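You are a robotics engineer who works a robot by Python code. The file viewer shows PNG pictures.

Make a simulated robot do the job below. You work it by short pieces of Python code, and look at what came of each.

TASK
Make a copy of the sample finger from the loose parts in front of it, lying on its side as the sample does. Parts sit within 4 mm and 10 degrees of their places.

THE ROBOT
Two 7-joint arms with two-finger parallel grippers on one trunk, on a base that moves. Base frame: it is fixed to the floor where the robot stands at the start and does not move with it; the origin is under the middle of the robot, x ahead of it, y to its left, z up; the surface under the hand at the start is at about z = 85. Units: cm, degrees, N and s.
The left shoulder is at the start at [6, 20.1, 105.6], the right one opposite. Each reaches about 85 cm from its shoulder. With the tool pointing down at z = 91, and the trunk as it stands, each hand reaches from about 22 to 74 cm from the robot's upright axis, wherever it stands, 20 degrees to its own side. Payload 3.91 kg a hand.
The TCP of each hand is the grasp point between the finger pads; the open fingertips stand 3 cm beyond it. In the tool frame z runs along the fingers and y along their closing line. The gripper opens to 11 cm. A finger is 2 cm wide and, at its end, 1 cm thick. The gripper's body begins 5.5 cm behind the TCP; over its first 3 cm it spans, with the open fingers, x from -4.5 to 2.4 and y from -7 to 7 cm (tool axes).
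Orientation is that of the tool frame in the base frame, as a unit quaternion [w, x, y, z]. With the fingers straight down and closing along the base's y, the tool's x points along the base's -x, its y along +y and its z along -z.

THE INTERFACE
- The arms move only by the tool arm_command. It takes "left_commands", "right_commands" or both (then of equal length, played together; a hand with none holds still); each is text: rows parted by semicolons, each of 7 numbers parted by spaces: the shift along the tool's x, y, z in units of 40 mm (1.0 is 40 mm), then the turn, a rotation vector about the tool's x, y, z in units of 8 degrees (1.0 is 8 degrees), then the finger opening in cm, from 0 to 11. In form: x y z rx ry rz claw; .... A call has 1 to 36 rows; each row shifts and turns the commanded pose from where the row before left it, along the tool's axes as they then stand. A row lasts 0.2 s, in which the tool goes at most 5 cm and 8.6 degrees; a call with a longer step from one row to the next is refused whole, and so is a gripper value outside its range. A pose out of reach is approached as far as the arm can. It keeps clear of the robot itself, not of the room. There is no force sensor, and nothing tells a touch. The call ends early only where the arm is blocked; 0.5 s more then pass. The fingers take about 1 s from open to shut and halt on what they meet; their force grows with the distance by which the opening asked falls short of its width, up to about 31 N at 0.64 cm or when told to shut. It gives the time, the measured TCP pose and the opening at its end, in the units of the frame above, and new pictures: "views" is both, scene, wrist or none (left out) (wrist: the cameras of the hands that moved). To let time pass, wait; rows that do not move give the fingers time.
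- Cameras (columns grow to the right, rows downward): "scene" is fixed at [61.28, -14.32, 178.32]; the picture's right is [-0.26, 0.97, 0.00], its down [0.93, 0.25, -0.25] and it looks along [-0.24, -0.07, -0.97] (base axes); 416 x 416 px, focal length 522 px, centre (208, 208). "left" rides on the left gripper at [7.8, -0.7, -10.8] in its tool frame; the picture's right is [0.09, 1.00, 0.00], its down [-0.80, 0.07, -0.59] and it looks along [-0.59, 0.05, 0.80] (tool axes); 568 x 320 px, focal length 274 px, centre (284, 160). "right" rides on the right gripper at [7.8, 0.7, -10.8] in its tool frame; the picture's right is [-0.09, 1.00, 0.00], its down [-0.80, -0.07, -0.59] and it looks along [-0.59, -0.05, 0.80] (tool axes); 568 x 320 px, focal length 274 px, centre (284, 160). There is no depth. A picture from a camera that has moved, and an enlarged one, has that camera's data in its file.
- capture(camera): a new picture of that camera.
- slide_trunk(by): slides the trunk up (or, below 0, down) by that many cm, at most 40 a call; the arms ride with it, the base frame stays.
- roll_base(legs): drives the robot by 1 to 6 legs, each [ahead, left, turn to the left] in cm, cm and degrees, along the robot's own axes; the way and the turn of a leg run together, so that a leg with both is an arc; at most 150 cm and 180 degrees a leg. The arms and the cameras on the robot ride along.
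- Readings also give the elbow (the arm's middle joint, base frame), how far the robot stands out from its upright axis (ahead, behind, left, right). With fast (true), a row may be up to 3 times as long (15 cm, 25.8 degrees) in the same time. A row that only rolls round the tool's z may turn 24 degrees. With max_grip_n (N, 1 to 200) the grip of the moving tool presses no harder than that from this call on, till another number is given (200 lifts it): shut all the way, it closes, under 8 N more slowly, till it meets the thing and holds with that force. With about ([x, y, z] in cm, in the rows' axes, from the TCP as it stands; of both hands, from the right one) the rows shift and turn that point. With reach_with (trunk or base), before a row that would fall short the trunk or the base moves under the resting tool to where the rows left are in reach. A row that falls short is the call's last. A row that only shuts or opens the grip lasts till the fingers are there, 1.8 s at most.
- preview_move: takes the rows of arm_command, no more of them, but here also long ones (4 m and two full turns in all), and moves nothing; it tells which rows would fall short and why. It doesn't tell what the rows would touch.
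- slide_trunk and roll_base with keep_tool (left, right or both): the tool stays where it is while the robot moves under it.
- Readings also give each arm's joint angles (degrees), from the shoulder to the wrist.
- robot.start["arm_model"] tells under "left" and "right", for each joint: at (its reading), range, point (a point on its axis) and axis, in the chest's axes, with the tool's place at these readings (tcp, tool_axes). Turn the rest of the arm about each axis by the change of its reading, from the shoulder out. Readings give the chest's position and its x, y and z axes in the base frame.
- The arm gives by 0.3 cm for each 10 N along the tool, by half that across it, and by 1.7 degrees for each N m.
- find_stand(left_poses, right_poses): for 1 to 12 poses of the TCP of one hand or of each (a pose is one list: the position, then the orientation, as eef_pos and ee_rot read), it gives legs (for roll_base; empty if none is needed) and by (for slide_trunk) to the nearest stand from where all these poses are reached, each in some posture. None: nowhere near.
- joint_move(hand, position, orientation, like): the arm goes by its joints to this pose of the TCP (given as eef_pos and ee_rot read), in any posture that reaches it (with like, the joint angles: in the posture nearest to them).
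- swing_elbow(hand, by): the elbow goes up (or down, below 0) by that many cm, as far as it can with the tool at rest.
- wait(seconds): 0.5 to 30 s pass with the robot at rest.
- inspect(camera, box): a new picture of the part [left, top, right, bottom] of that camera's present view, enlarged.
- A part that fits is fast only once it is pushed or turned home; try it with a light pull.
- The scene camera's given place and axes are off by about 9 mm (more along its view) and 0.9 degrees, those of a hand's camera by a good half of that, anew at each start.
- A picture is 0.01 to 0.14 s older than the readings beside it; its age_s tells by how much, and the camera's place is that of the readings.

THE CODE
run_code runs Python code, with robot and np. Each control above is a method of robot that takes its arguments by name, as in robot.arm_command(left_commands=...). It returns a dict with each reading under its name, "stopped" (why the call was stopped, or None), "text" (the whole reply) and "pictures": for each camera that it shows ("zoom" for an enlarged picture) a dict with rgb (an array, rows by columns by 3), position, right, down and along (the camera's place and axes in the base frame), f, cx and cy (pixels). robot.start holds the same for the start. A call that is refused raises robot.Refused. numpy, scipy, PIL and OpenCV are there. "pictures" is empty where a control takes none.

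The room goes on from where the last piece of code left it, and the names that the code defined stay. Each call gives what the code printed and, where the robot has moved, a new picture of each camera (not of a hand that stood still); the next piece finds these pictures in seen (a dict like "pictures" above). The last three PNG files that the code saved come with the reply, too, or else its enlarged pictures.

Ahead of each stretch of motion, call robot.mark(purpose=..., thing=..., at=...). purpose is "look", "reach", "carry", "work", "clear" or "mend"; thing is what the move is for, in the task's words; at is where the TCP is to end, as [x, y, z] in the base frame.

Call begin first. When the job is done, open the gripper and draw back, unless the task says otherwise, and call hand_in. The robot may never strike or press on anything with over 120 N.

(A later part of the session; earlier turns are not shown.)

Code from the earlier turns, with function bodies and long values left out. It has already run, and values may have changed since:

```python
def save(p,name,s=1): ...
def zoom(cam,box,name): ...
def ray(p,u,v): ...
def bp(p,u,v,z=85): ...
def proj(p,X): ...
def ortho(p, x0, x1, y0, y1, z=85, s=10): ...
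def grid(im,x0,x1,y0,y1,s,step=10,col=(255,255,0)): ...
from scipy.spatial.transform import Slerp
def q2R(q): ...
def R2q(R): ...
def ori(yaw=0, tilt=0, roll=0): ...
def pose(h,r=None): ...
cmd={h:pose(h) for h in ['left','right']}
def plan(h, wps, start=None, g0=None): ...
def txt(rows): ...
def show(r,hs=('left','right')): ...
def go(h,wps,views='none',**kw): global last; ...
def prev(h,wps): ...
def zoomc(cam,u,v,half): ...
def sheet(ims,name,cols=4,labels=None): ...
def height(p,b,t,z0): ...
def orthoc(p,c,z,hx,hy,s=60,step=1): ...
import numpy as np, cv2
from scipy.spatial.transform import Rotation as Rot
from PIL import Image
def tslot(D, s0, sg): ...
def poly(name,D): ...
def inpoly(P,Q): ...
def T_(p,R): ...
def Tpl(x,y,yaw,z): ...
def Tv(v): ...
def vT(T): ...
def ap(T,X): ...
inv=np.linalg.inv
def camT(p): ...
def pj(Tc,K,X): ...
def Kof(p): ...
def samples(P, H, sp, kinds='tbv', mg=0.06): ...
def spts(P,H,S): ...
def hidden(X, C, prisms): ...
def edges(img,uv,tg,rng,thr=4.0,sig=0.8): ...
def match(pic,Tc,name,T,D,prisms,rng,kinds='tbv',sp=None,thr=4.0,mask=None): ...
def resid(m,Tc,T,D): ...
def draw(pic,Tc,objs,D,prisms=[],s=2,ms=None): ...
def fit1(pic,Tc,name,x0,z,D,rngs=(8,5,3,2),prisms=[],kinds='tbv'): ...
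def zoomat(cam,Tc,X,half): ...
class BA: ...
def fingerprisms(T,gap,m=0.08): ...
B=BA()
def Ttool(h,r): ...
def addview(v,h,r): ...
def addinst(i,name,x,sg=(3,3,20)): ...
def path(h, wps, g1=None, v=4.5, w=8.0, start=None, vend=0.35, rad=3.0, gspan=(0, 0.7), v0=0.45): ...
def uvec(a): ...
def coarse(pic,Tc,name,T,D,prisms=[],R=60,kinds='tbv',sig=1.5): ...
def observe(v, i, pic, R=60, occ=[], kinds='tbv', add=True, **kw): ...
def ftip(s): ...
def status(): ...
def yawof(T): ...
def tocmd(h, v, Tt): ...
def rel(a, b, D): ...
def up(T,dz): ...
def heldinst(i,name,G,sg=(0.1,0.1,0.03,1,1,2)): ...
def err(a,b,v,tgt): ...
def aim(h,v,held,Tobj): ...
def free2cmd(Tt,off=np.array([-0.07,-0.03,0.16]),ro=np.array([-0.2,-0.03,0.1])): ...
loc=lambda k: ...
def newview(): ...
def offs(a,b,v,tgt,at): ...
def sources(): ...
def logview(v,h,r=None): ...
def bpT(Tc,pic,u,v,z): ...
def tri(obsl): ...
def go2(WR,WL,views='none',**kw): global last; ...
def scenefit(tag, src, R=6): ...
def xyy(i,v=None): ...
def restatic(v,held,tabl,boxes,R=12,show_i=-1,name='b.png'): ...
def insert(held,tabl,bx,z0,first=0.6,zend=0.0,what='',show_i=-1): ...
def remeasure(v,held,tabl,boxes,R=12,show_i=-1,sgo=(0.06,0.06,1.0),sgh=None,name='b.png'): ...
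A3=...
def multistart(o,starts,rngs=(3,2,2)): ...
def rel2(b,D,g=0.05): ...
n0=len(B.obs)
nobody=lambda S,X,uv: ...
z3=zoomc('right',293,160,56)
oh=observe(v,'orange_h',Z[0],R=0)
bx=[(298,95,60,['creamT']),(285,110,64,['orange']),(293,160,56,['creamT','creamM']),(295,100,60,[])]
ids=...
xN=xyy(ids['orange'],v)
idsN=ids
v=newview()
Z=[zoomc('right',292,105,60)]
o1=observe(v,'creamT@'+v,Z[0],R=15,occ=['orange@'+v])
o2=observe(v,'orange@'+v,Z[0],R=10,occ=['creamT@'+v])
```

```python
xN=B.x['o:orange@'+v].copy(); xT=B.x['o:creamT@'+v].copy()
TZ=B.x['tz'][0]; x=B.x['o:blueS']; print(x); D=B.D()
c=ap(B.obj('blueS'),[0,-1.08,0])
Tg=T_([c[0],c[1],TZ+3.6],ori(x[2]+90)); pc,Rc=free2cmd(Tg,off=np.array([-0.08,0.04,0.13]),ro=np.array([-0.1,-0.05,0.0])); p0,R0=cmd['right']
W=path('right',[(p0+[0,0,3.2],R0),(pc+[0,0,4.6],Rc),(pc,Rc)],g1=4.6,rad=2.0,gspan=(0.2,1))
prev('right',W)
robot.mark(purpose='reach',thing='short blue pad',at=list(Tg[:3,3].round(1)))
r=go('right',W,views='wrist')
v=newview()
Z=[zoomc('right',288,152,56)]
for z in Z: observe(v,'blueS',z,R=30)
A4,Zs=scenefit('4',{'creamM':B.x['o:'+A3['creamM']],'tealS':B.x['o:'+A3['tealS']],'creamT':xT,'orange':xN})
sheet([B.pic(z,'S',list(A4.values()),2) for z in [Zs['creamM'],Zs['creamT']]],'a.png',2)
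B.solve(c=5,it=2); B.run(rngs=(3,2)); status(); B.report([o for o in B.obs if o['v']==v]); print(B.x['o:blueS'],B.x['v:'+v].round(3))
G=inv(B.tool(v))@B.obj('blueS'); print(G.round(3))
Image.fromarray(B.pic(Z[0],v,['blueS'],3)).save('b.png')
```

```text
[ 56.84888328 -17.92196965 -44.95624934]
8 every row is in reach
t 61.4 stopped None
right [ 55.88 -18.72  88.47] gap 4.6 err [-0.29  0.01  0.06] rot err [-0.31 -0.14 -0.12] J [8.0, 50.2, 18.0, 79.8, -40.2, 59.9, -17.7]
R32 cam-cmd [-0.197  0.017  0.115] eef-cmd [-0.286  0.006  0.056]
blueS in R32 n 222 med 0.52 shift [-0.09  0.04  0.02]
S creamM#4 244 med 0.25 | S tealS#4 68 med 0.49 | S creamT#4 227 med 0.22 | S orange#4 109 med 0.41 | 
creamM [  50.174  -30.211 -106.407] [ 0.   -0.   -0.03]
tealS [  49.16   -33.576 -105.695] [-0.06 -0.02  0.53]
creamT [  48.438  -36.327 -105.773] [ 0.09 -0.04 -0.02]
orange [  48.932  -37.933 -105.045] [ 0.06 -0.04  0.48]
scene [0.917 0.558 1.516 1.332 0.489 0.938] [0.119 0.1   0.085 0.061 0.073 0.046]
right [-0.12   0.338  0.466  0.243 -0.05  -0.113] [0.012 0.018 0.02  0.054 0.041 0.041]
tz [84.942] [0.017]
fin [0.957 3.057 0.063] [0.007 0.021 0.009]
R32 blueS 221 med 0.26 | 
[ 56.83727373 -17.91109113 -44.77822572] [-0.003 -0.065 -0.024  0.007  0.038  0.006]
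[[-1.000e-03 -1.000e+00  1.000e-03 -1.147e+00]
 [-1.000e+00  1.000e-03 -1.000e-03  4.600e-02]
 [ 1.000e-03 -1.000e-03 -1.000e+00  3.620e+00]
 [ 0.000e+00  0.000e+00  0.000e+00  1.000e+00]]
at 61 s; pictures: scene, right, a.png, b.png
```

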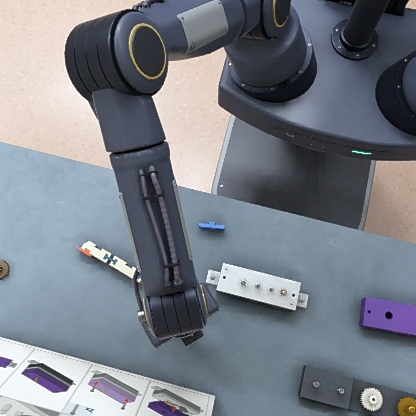

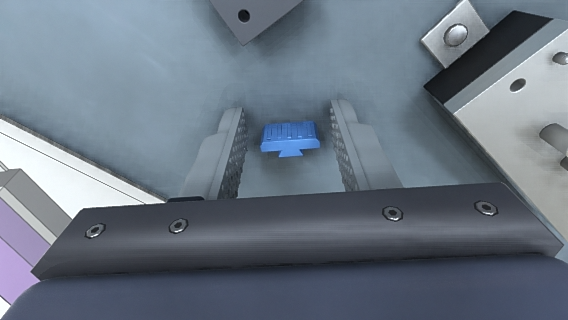

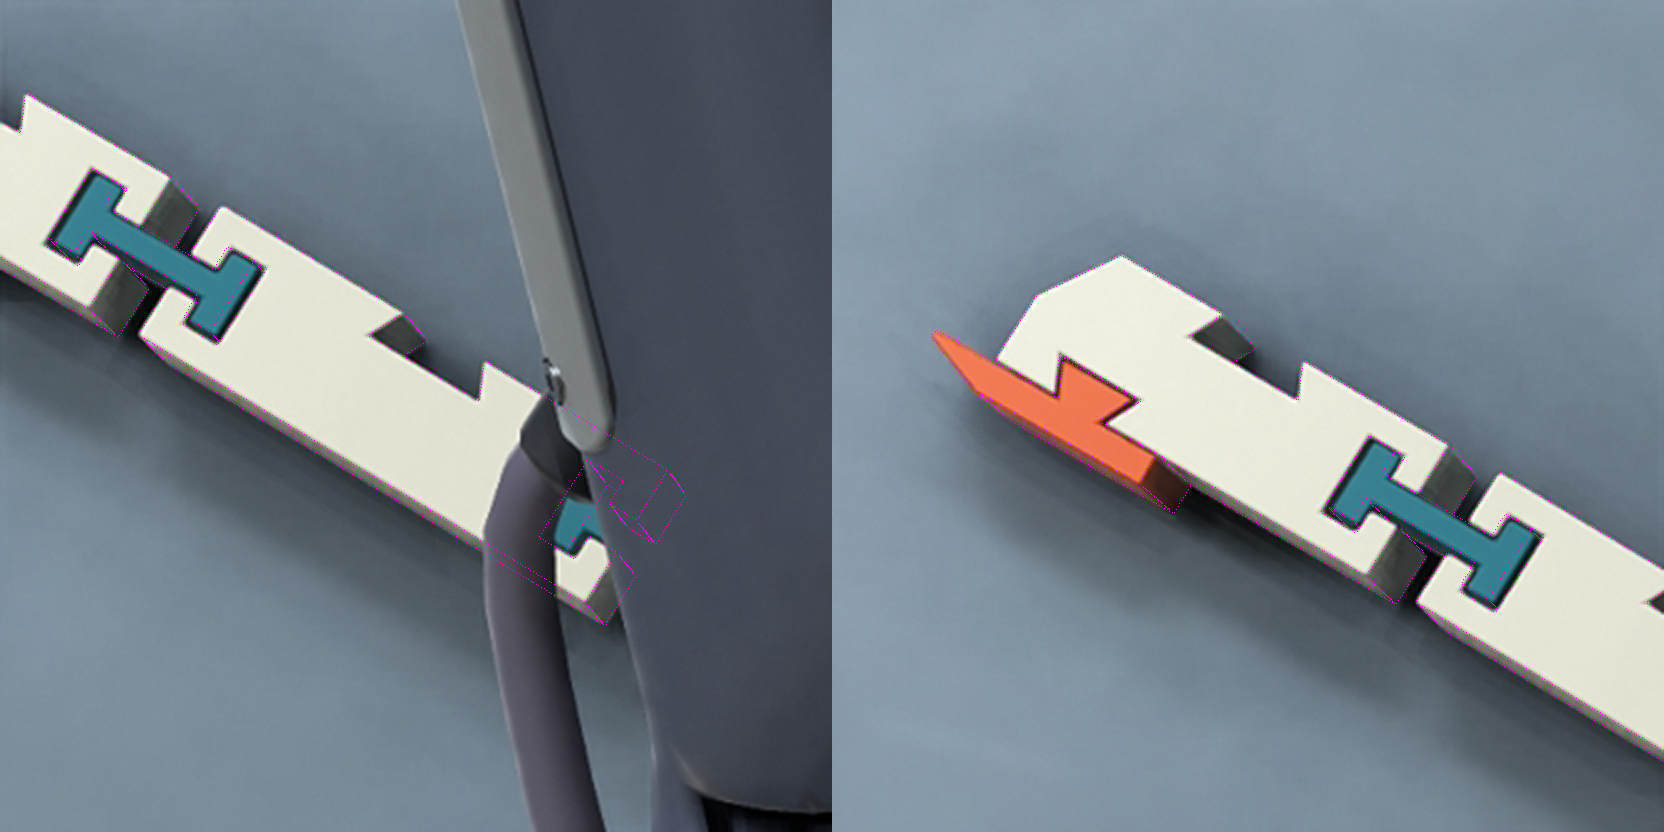

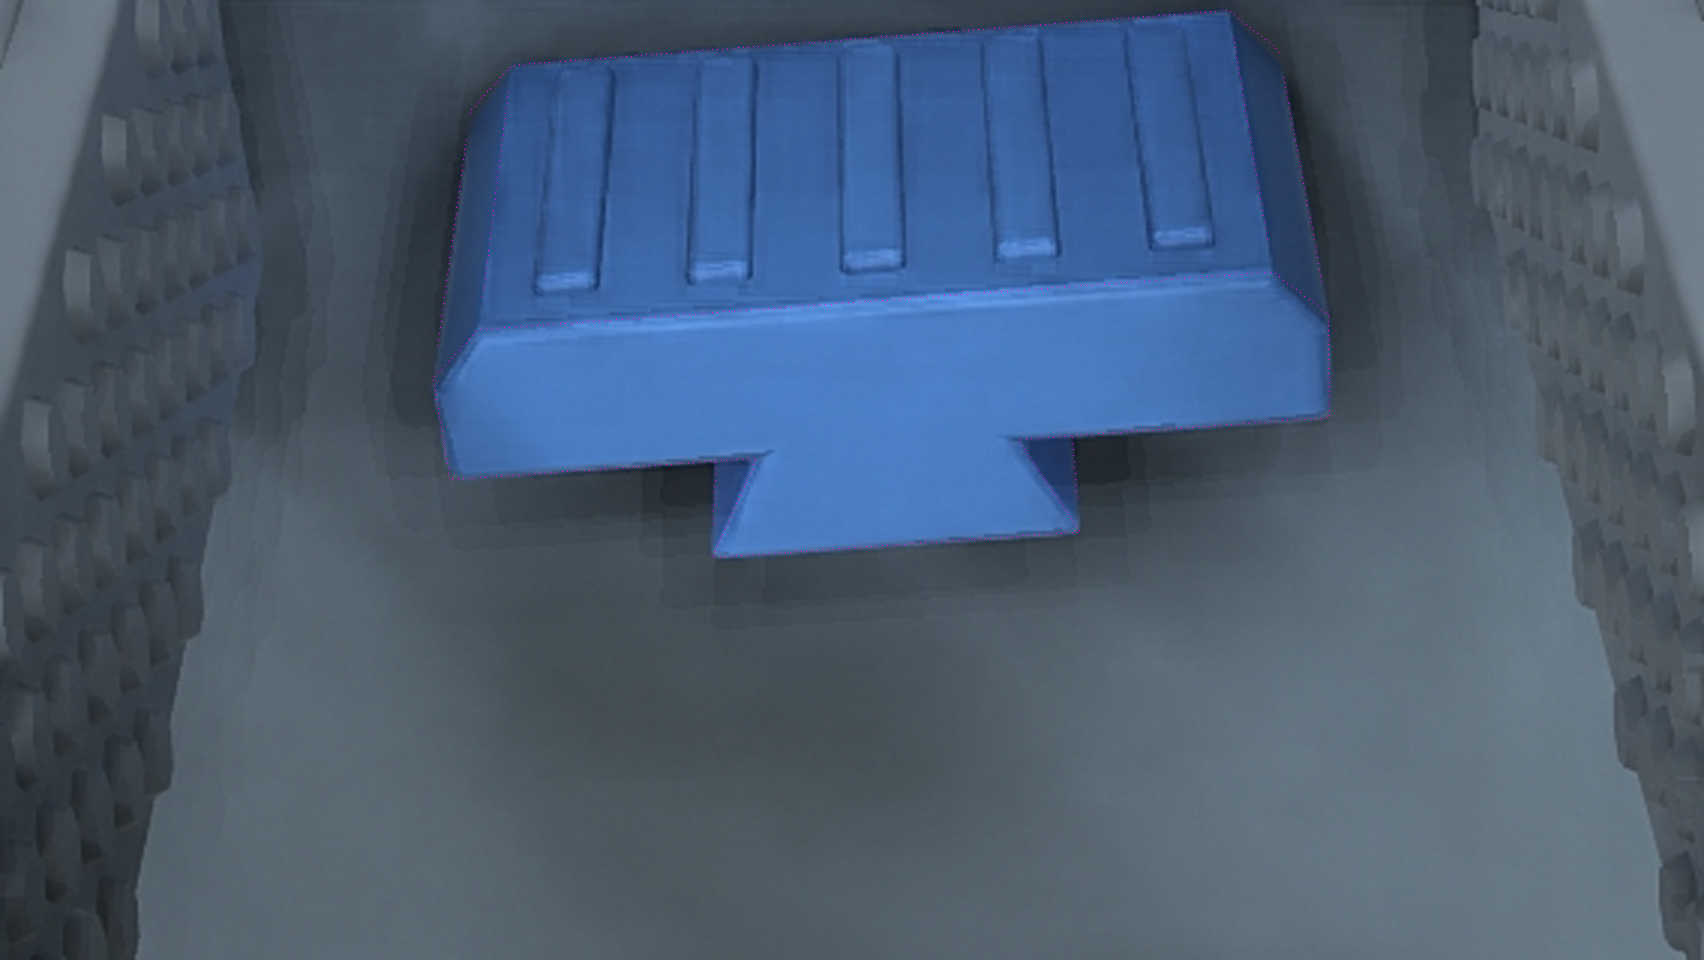

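```python
G0=G.copy(); pc=cmd['right'][0]+B.tool(v)[:3,:3]@np.array([-0.09,0.03,0])
r=go('right',[dict(p=pc,n=1),dict(g=0,n=1)],views='wrist',max_grip_n=10)
v=newview()
Z=[zoomc('right',289,140,56)]
addinst('blueS_g','blueS',B.x['o:blueS'],(0.1,0.1,4))
o=observe(v,'blueS_g',Z[0],R=20); B.solve([o],loc,c=3); B.run([o],rngs=(3,2),free=loc); B.report([o]); print(B.x['v:'+v].round(3),B.x['o:blueS_g']-B.x['o:blueS'])
G=inv(B.tool(v))@B.obj('blueS_g'); print(G.round(3))
Image.fromarray(B.pic(Z[0],v,['blueS_g'],3)).save('b.png')
```

```text
t 63.1 stopped None
right [ 56.06 -18.71  88.67] gap 3.16 err [-0.15 -0.07  0.26] rot err [-0.4   0.07 -0.12] J [7.9, 50.3, 18.1, 79.3, -40.1, 60.4, -18.0]
R33 cam-cmd [-0.186 -0.083  0.178] eef-cmd [-0.148 -0.069  0.256]
blueS_g in R33 n 189 med 0.31 shift [-0.01 -0.02 -0.05]
R33 blueS_g 187 med 0.27 | 
[-0.007  0.003 -0.031 -0.007  0.034  0.   ] [-0.01216533 -0.02622293  0.23072679]
[[-6.000e-03 -1.000e+00  5.000e-03 -1.071e+00]
 [-1.000e+00  6.000e-03  3.000e-03 -8.000e-03]
 [-3.000e-03 -5.000e-03 -1.000e+00  3.687e+00]
 [ 0.000e+00  0.000e+00  0.000e+00  1.000e+00]]
at 63 s; pictures: scene, right, b.png
```

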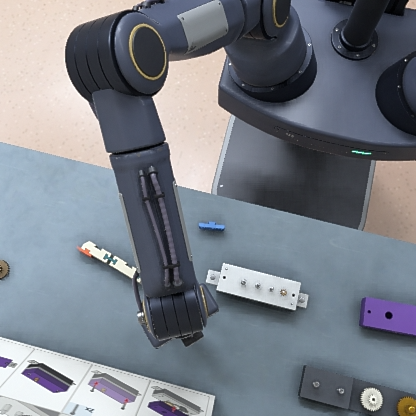

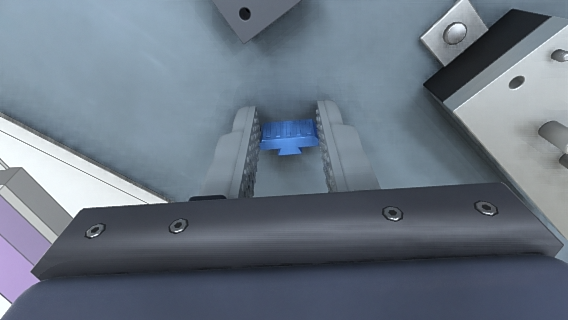

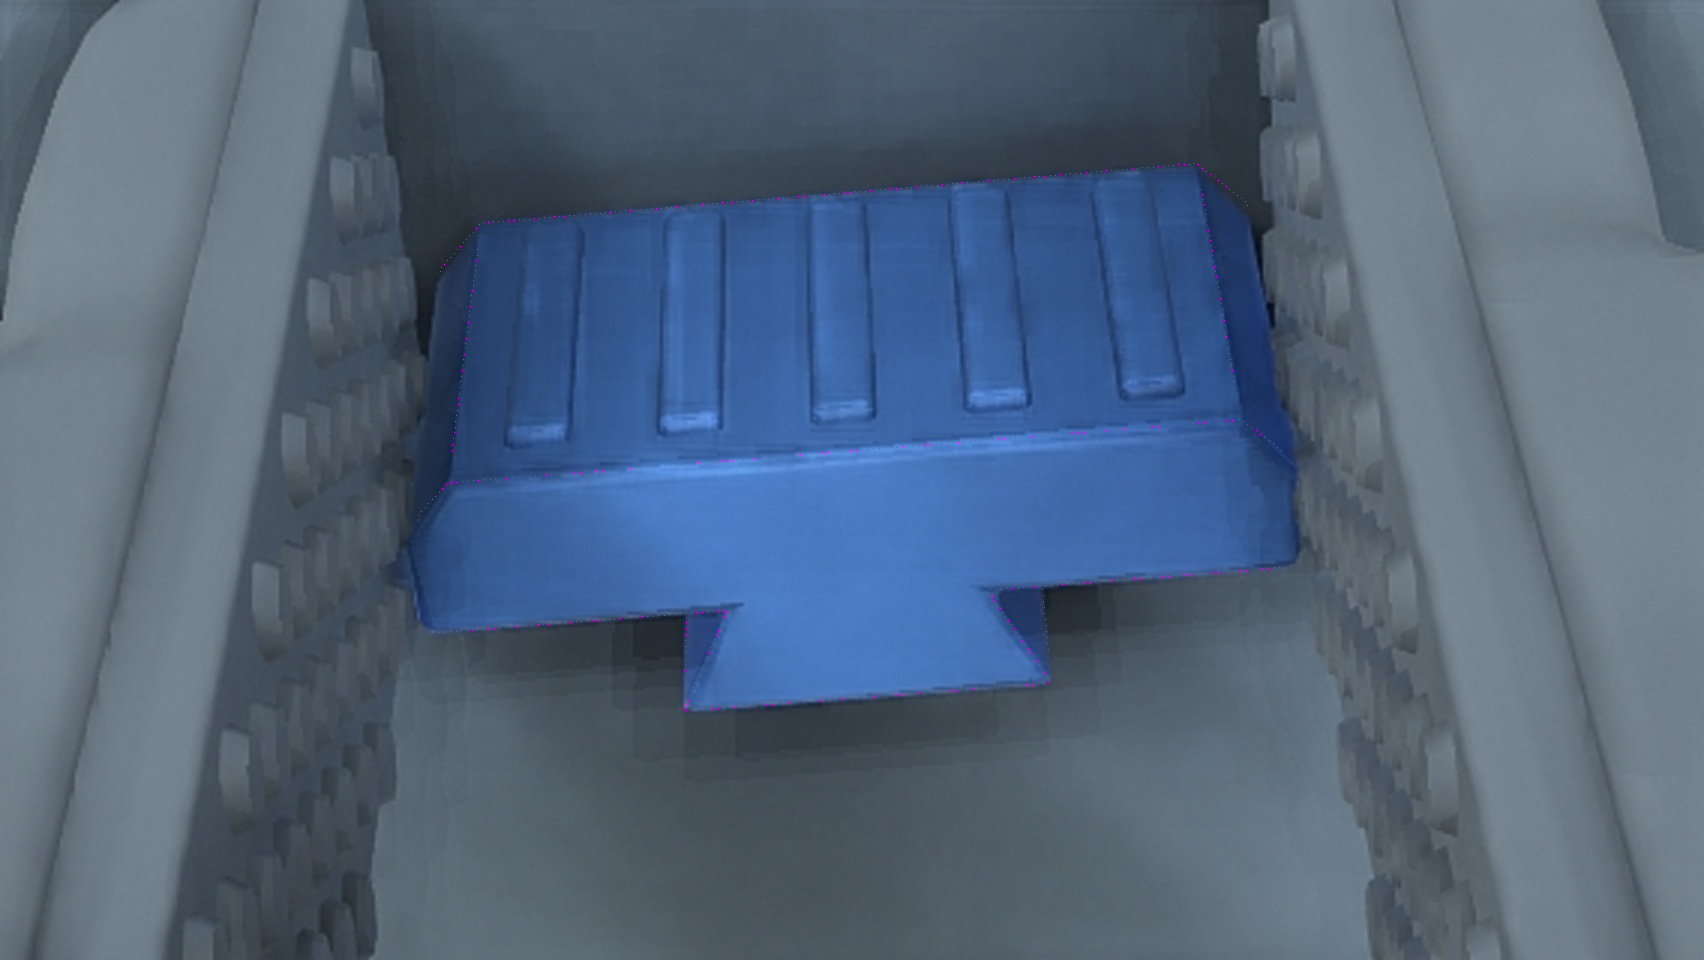

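```python
Tl=B.obj(A4['creamT'])@Tpl(*rel2('blueS',B.D()),0)
Tt=up(Tl,2.4)@inv(G); pc,Rc=free2cmd(Tt,off=np.array([-0.1,0.03,0.17]),ro=np.array([-0.1,-0.1,0.1])); p0,R0=cmd['right']
sl=Slerp([0,1],Rot.concatenate([R0,Rc]))
W=path('right',[(p0+[0,0,4.4],R0),(pc+[0,0,2.0],Rc),(pc,Rc)],g1=0,rad=2.0,vend=0.2,w=8.4)
prev('right',W)
robot.mark(purpose='carry',thing='short blue pad',at=list((Tt[:3,3]-[0,0,2.4]).round(1)))
r=go('right',W,views='wrist')
v=newview()
heldinst('blueS_h','blueS',G,sg=(0.05,0.05,0.03,1,1,1))
Z=[zoomc('right',289,140,56),zoomc('right',290,135,100)]
sheet([B.pic(z,v,['blueS_h',A4['creamT'],A4['creamM'],A4['orange']],2) for z in Z],'b.png',1)
```

```text
11 every row is in reach
t 65.9 stopped None
right [ 46.46 -35.81  91.12] gap 3.16 err [-0.16 -0.    0.26] rot err [-0.07 -0.04 -0.09] J [20.4, 30.2, 4.2, 95.6, -27.4, 51.7, 16.1]
R34 cam-cmd [-0.054  0.121  0.207] eef-cmd [-0.157 -0.002  0.255]
at 66 s; pictures: scene, right, b.png
```

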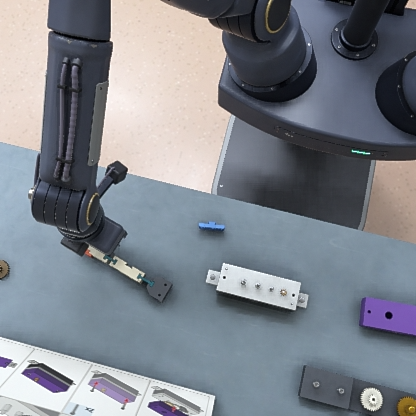

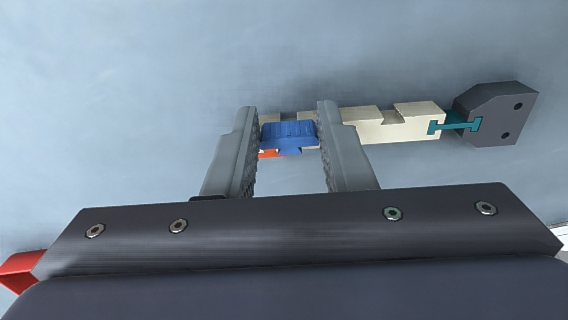

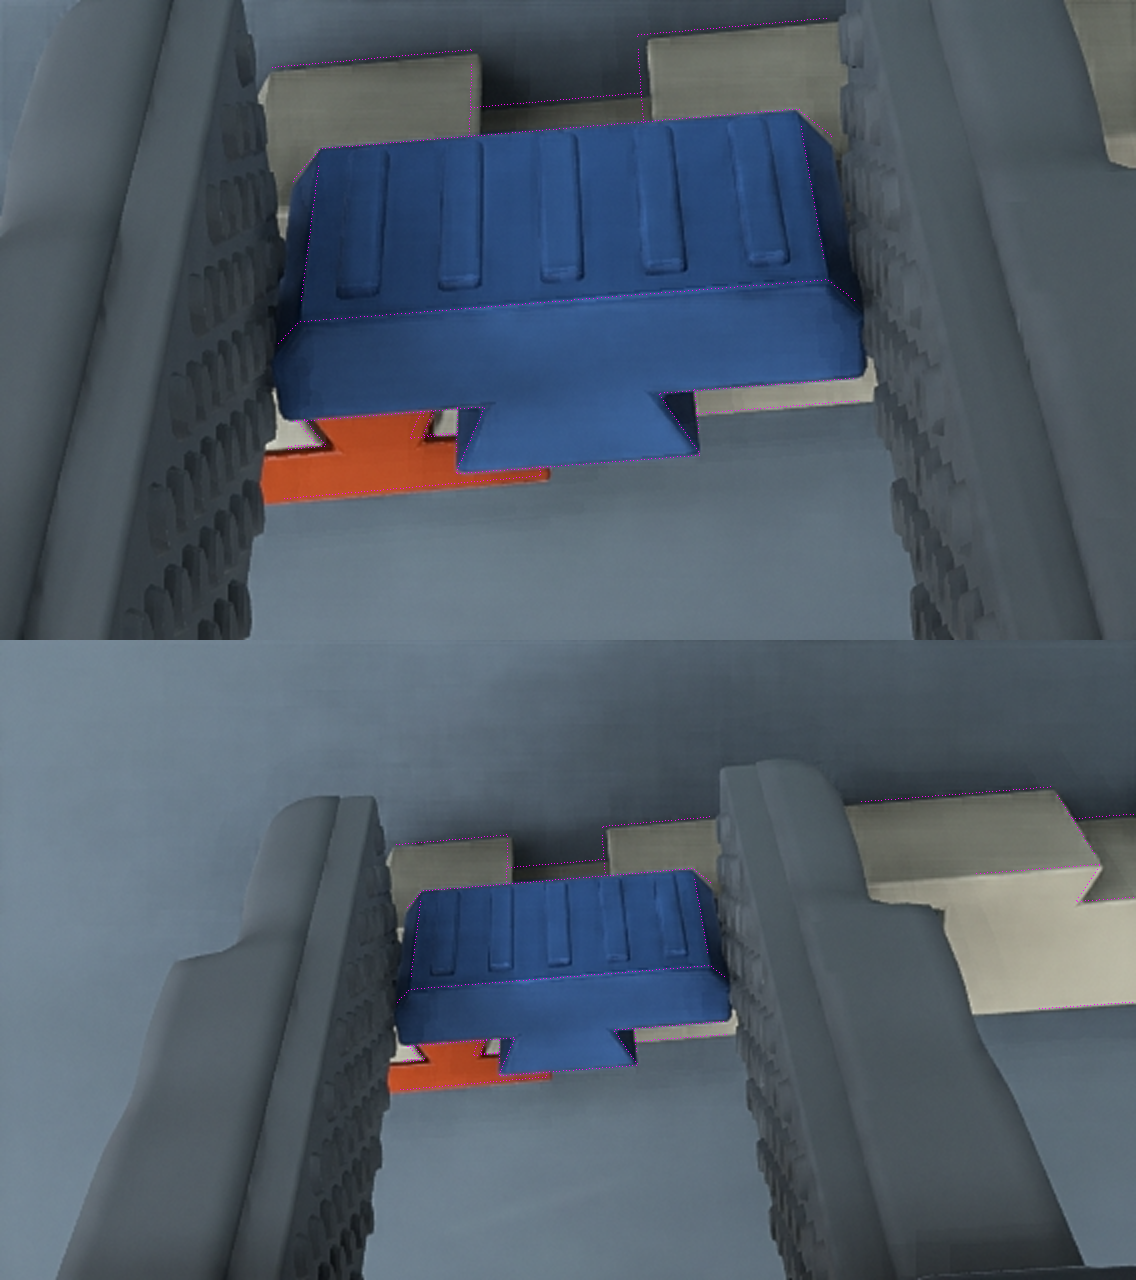

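```python
bx=[(289,140,56,['creamT']),(289,140,56,['blueS']),(400,122,60,['creamM']),(490,115,60,['base'])]
Z=restatic(v,'blueS_h',[A4['creamT'],A4['creamM'],A4['orange'],A4['tealS'],A3['base'],A3['tealL']],bx,R=14,show_i=0)
B.obs.append(dict(v=v,i=A4['orange'],pic=Z[0],occ=['blueS_h',A4['creamT']]))
B.run(rngs=(2,2)); status(); print(B.x['v:'+v].round(3),B.sd('v:'+v).round(3),B.x['o:blueS_h'].round(3))
d=offs(A4['creamT'],'blueS_h',v,rel2('blueS',B.D()),np.array([0,0.22,0]))
zs=zoomat('scene',B.cam('S'),ap(B.obj(A4['creamT']),[0,0,2]),24)
D=B.D(); Image.fromarray(draw(zs,B.cam('S'),[('creamT',B.obj(A4['creamT'])),('blueS',B.obj('blueS_h',v))],D,s=2)).save('a.png')
```

```text
creamT#4 in R34 n 98 med 0.12 shift [ 0.09  0.03 -0.09]
blueS_h in R34 n 190 med 0.20 shift [ 0.01 -0.   -0.02]
creamM#4 in R34 n 328 med 0.32 shift [ 0.09  0.05 -0.08]
base#3 in R34 n 283 med 0.22 shift [ 0.06  0.03 -0.01]
R34 creamT#4 104 med 0.24 | R34 blueS_h 184 med 0.20 | R34 creamM#4 342 med 0.39 | R34 base#3 281 med 0.21 | 
R34 [ 0.042 -0.05  -0.043  0.077  0.097 -0.037] [ 0.005  0.002  0.004  0.206 -0.188 -0.217]
scene [0.867 0.549 1.529 1.324 0.519 0.93 ] [0.116 0.099 0.084 0.06  0.071 0.045]
right [-0.11   0.348  0.472  0.288 -0.081 -0.13 ] [0.012 0.017 0.02  0.05  0.04  0.04 ]
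tz [84.939] [0.016]
fin [0.957 3.061 0.063] [0.007 0.02  0.009]
[ 0.039 -0.046 -0.034  0.04   0.074 -0.029] [0.019 0.018 0.018 0.056 0.065 0.047] [ 0.004  0.003  0.001  0.151 -0.2   -0.21 ]
offset s,t,z [5.000e-03 2.000e-03 2.477e+00] rot [ 0.27 -0.19 -0.4 ]
at the joint [7.000e-03 2.000e-03 2.478e+00]
at 66 s; pictures: b.png, a.png
```

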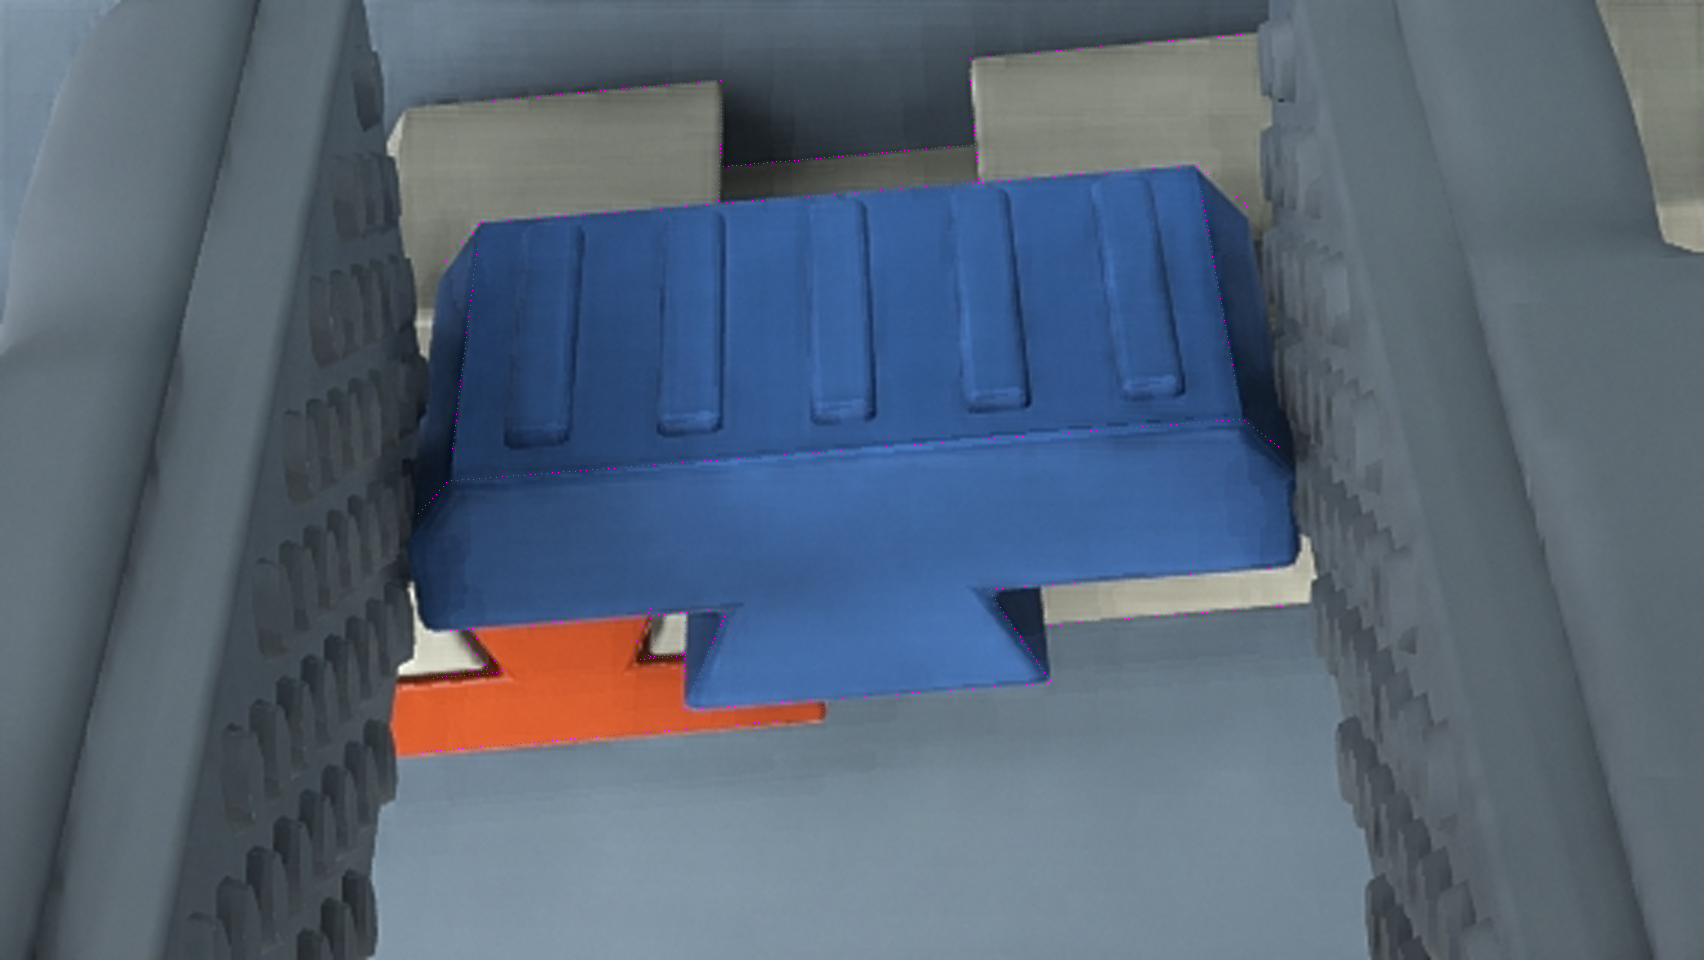

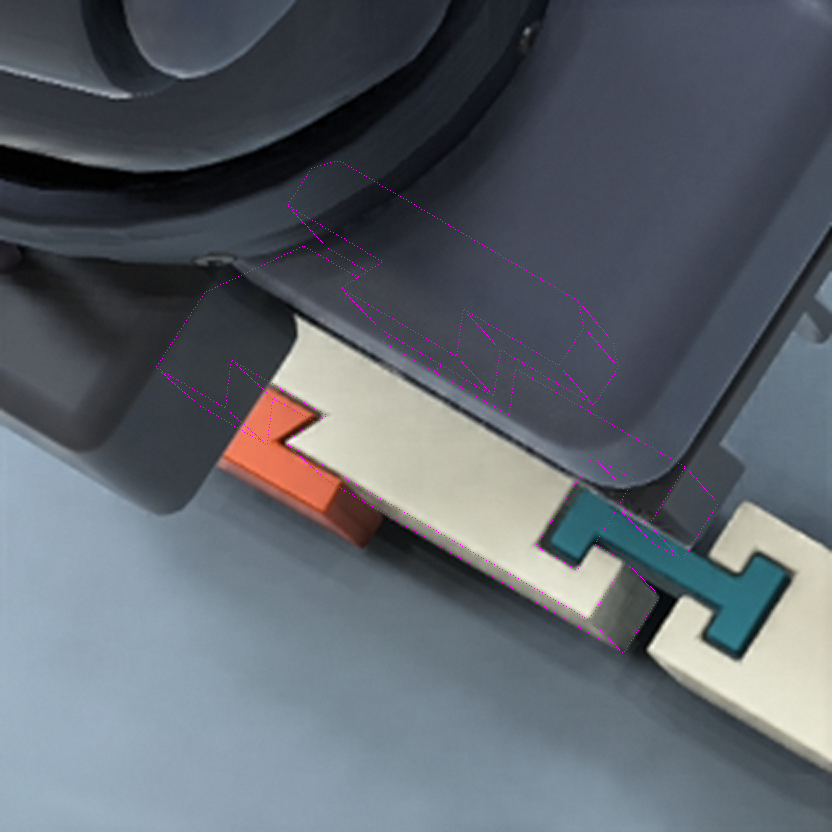

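```python
bx=[(400,128,60,['creamM']),(289,146,60,['creamT','blueS','orange'])]
ids,Z,v=insert('blueS_h',[A4['creamM'],A4['creamT'],A4['orange']],bx,2.478,first=0.9,zend=0.0,what='short blue pad into the tip bone')
d=offs(ids['creamT'],ids['blueS'],v,rel2('blueS',B.D()),np.array([0,0.22,0]))
```

```text
t 66.9 stopped None
right [ 46.49 -35.67  90.2 ] gap 3.16 err [-0.13  0.14  0.24] rot err [-0.21 -0.25  0.02] J [20.6, 31.2, 3.9, 95.7, -27.7, 50.5, 16.2]
R35 cam-cmd [-0.069  0.113  0.199] eef-cmd [-0.127  0.138  0.235]
R35 creamM@R35 369 med 0.26 | R35 creamT@R35 116 med 0.21 | R35 blueS_h@R35 181 med 0.15 | R35 orange@R35 76 med 0.58 | 
R35 [-0.013 -0.028 -0.073 -0.006  0.086  0.011] {'creamM': [-0.035, 0.029, 0.147], 'creamT': [0.024, 0.006, 0.048], 'orange': [0.004, 0.01, -0.155], 'blueS': [0.005, -0.001, 0.003, 0.014, -0.212, -0.151]}
shift in hand [ 0.005 -0.001  0.003  0.014 -0.212 -0.151]
t 68.3 stopped None
right [ 46.46 -35.8   88.57] gap 3.16 err [-0.16  0.01  0.18] rot err [-0.2  -0.14 -0.09] J [22.0, 33.1, 5.0, 96.1, -29.6, 48.5, 17.7]
R36 cam-cmd [0.063 0.08  0.209] eef-cmd [-0.157  0.008  0.183]
R36 creamM@R36 257 med 0.40 | R36 creamT@R36 138 med 0.39 | R36 blueS_h@R36 179 med 0.17 | R36 orange@R36 46 med 0.31 | 
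R36 [ 0.04   0.011 -0.029  0.009  0.065 -0.015] {'creamM': [0.038, -0.017, 0.034], 'creamT': [0.016, -0.014, -0.418], 'orange': [-0.003, -0.001, -0.546], 'blueS': [0.001, 0.007, -0.002, 0.177, -0.125, 0.027]}
offset s,t,z [-0.04   0.032 -0.015] rot [ 0.43 -0.45 -0.11]
at the joint [-0.04   0.032 -0.014]
at 68 s; pictures: scene, right, a.png, b.png
```

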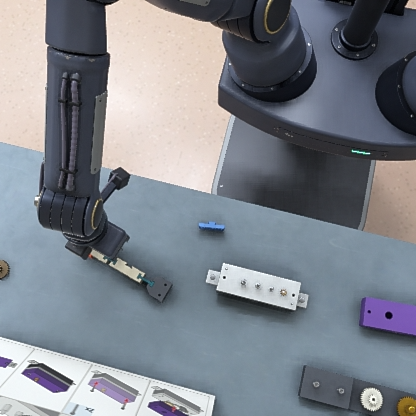

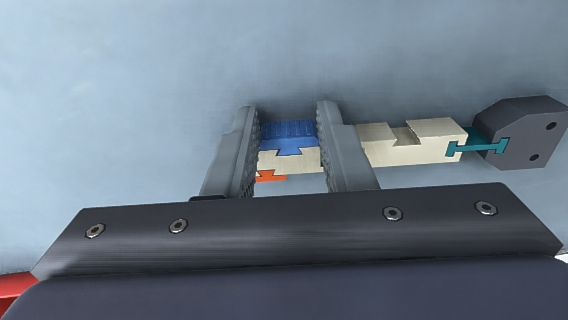

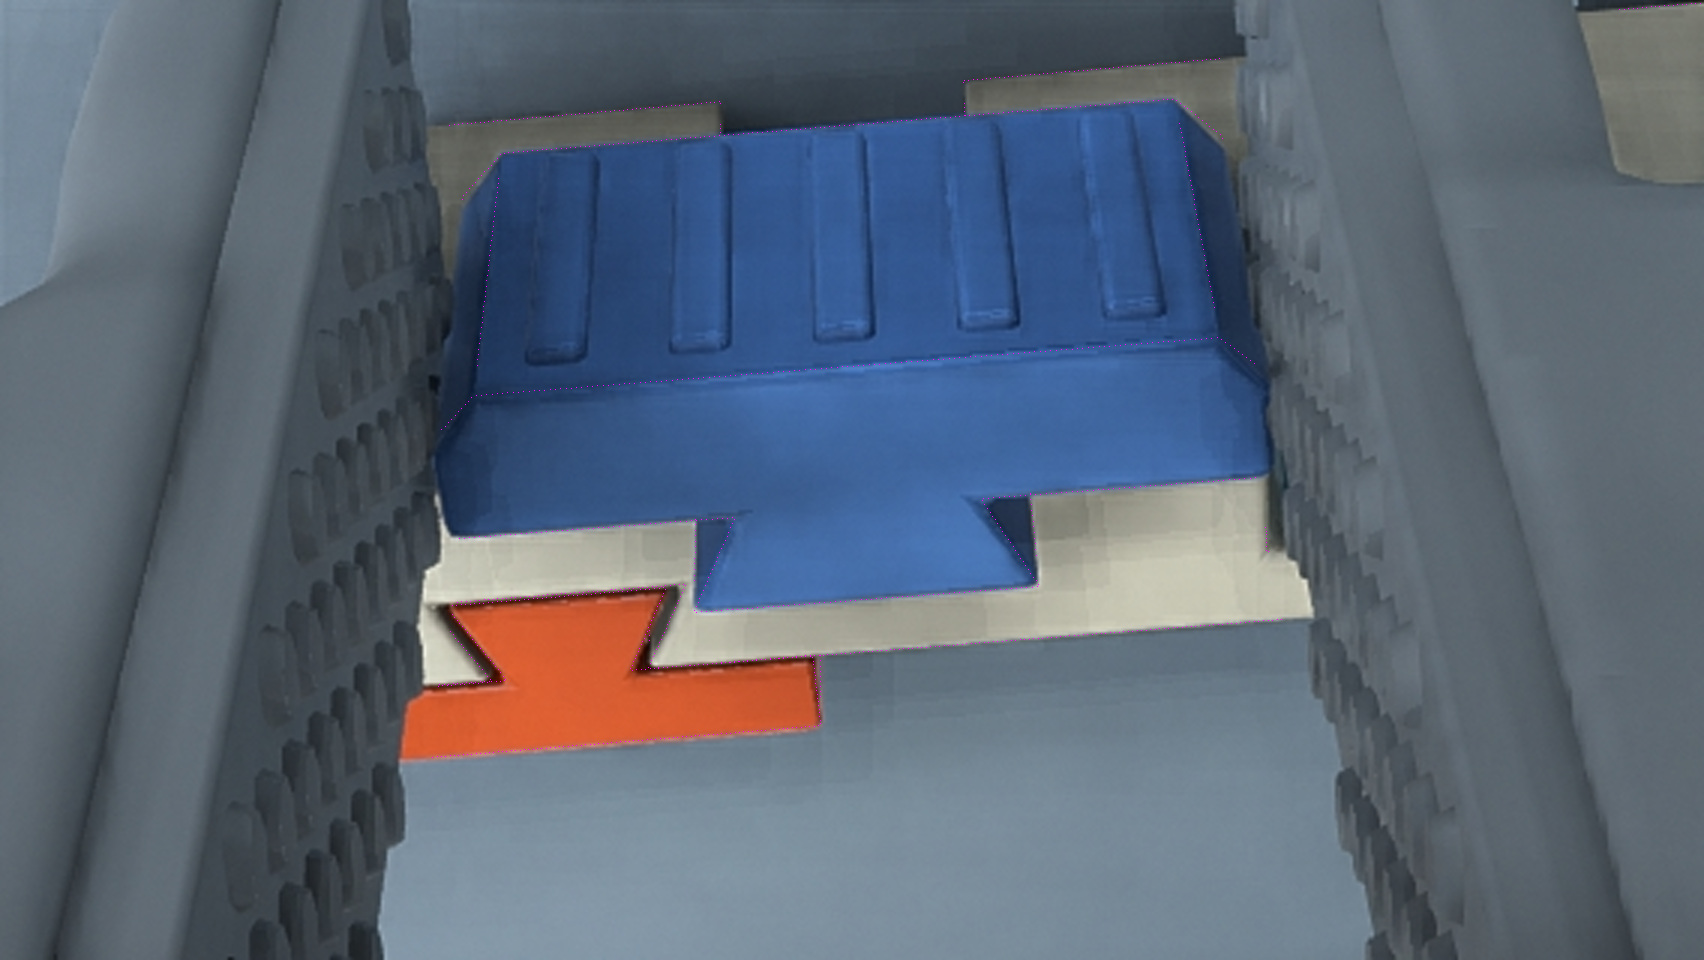

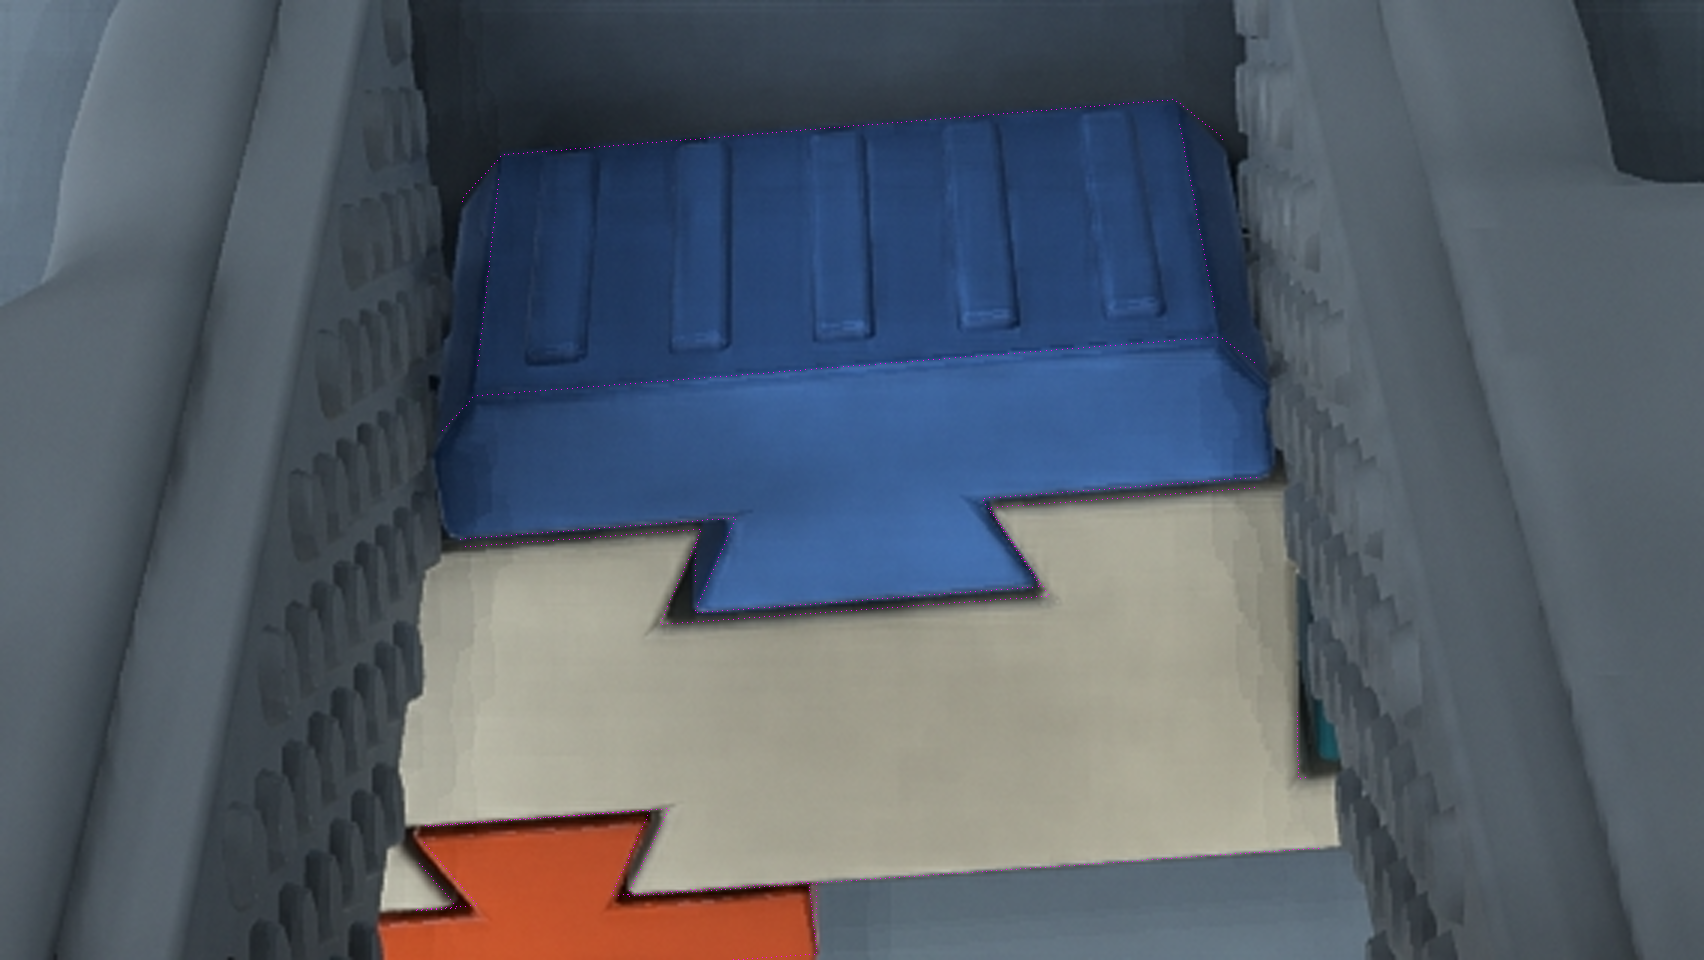

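```python
xPS=xyy(ids['blueS'],v); idsP=ids
TZ=B.x['tz'][0]; x=B.x['o:blueL']; print(x)
c=ap(B.obj('blueL'),[0,-1.05,0])
Tg=T_([c[0],c[1],TZ+3.6],ori(x[2]-90)); pc,Rc=free2cmd(Tg,off=np.array([-0.1,0.04,0.17]),ro=np.array([-0.15,-0.1,0.0])); p0,R0=cmd['right']
away=B.tool(v)[:3,:3]@np.array([0.5,0,0])
W=path('right',[(p0+away+[0,0,4],R0),(pc+[0,0,4.2],Rc),(pc,Rc)],g1=6.0,rad=2.0,gspan=(0.3,1))
Tl=B.obj(ids['creamM'])@Tpl(*rel2('blueL',B.D()),0); Gp=inv(Tg)@B.obj('blueL'); Tp=Tl@inv(Gp); pp,Rp=free2cmd(Tp)
W2=path('right',[(pc+[0,0,4.2],Rc),(pp+[0,0,4.2],Rp),(pp,Rp)],start=(pc,Rc),w=8.4)
prev('right',W+W2)
robot.mark(purpose='clear',thing='short blue pad',at=list((p0+away+[0,0,4]).round(1)))
r=go('right',[dict(g=4.0,n=1)])
W=path('right',[(p0+away+[0,0,4],R0),(pc+[0,0,4.2],Rc),(pc,Rc)],g1=6.0,rad=2.0,gspan=(0.3,1))
robot.mark(purpose='reach',thing='long blue pad',at=list(Tg[:3,3].round(1)))
r=go('right',W,views='wrist')
v=newview()
Z=[zoomc('right',286,105,62)]
for z in Z: observe(v,'blueL',z,R=30)
A5,Zs=scenefit('5',{'base':B.x['o:'+A3['base']],'tealL':B.x['o:'+A3['tealL']],'creamM':B.x['o:'+A4['creamM']],'tealS':B.x['o:'+A4['tealS']],'creamT':B.x['o:'+A4['creamT']],'orange':B.x['o:'+A4['orange']],'blueS':xPS})
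sheet([B.pic(z,'S',list(A5.values()),2) for z in [Zs['creamM'],Zs['creamT']]],'a.png',2)
B.solve(c=5,it=2); B.run(rngs=(3,2)); status(); B.report([o for o in B.obs if o['v']==v]); print(B.x['o:blueL'],B.x['v:'+v].round(3))
G=inv(B.tool(v))@B.obj('blueL'); print(G.round(3))
Image.fromarray(B.pic(Z[0],v,['blueL'],3)).save('b.png')
```

```text
[ 38.84131343 -17.8843086   98.09522138]
31 every row is in reach
t 69.1 stopped None
right [ 46.63 -35.62  88.41] gap 4.03 err [0.01 0.19 0.02] rot err [-0.18 -0.03 -0.09] J [22.0, 33.2, 5.0, 96.2, -29.6, 48.4, 17.8]
t 71.1 stopped None
right [ 39.89 -17.62  88.41] gap 6.02 err [-0.09  0.16  0.04] rot err [-0.28  0.12  0.05] J [1.2, 31.7, 8.9, 117.1, -39.3, 41.2, 30.6]
R37 cam-cmd [-0.133  0.259  0.045] eef-cmd [-0.091  0.156  0.041]
blueL in R37 n 285 med 0.24 shift [ 0.01 -0.01 -0.1 ]
S base#5 198 med 0.18 | S tealL#5 83 med 0.49 | S creamM#5 295 med 0.21 | S tealS#5 77 med 0.64 | S creamT#5 222 med 0.29 | S orange#5 112 med 0.33 | S blueS#5 88 med 0.67 | 
base [  51.415  -25.898 -105.853] [-0.01  0.   -0.05]
tealL [  51.25   -26.601 -105.69 ] [-0.    0.   -0.01]
creamM [  50.18   -30.213 -106.087] [ 0.01 -0.01  0.2 ]
tealS [  49.249  -33.576 -106.912] [ 0.09 -0.01 -1.51]
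creamT [  48.485  -36.333 -106.265] [ 0.05 -0.02 -0.53]
orange [  48.98  -37.94 -105.2 ] [ 0.04 -0.02 -0.01]
blueS [  47.636  -36.039 -106.028] [ 0.02 -0.01  0.19]
scene [0.856 0.57  1.534 1.338 0.525 0.923] [0.11  0.093 0.081 0.057 0.067 0.044]
right [-0.113  0.352  0.476  0.311 -0.071 -0.127] [0.012 0.016 0.019 0.047 0.039 0.039]
tz [84.937] [0.016]
fin [0.957 3.063 0.063] [0.007 0.02  0.009]
R37 blueL 281 med 0.17 | 
[ 38.83984745 -17.88700445  98.15350973] [-0.006  0.008 -0.059 -0.005  0.044  0.018]
[[-0.000e+00  1.000e+00  4.000e-03  1.075e+00]
 [ 1.000e+00  0.000e+00  1.000e-03 -1.430e-01]
 [ 1.000e-03  4.000e-03 -1.000e+00  3.580e+00]
 [ 0.000e+00  0.000e+00  0.000e+00  1.000e+00]]
at 71 s; pictures: scene, right, a.png, b.png
```

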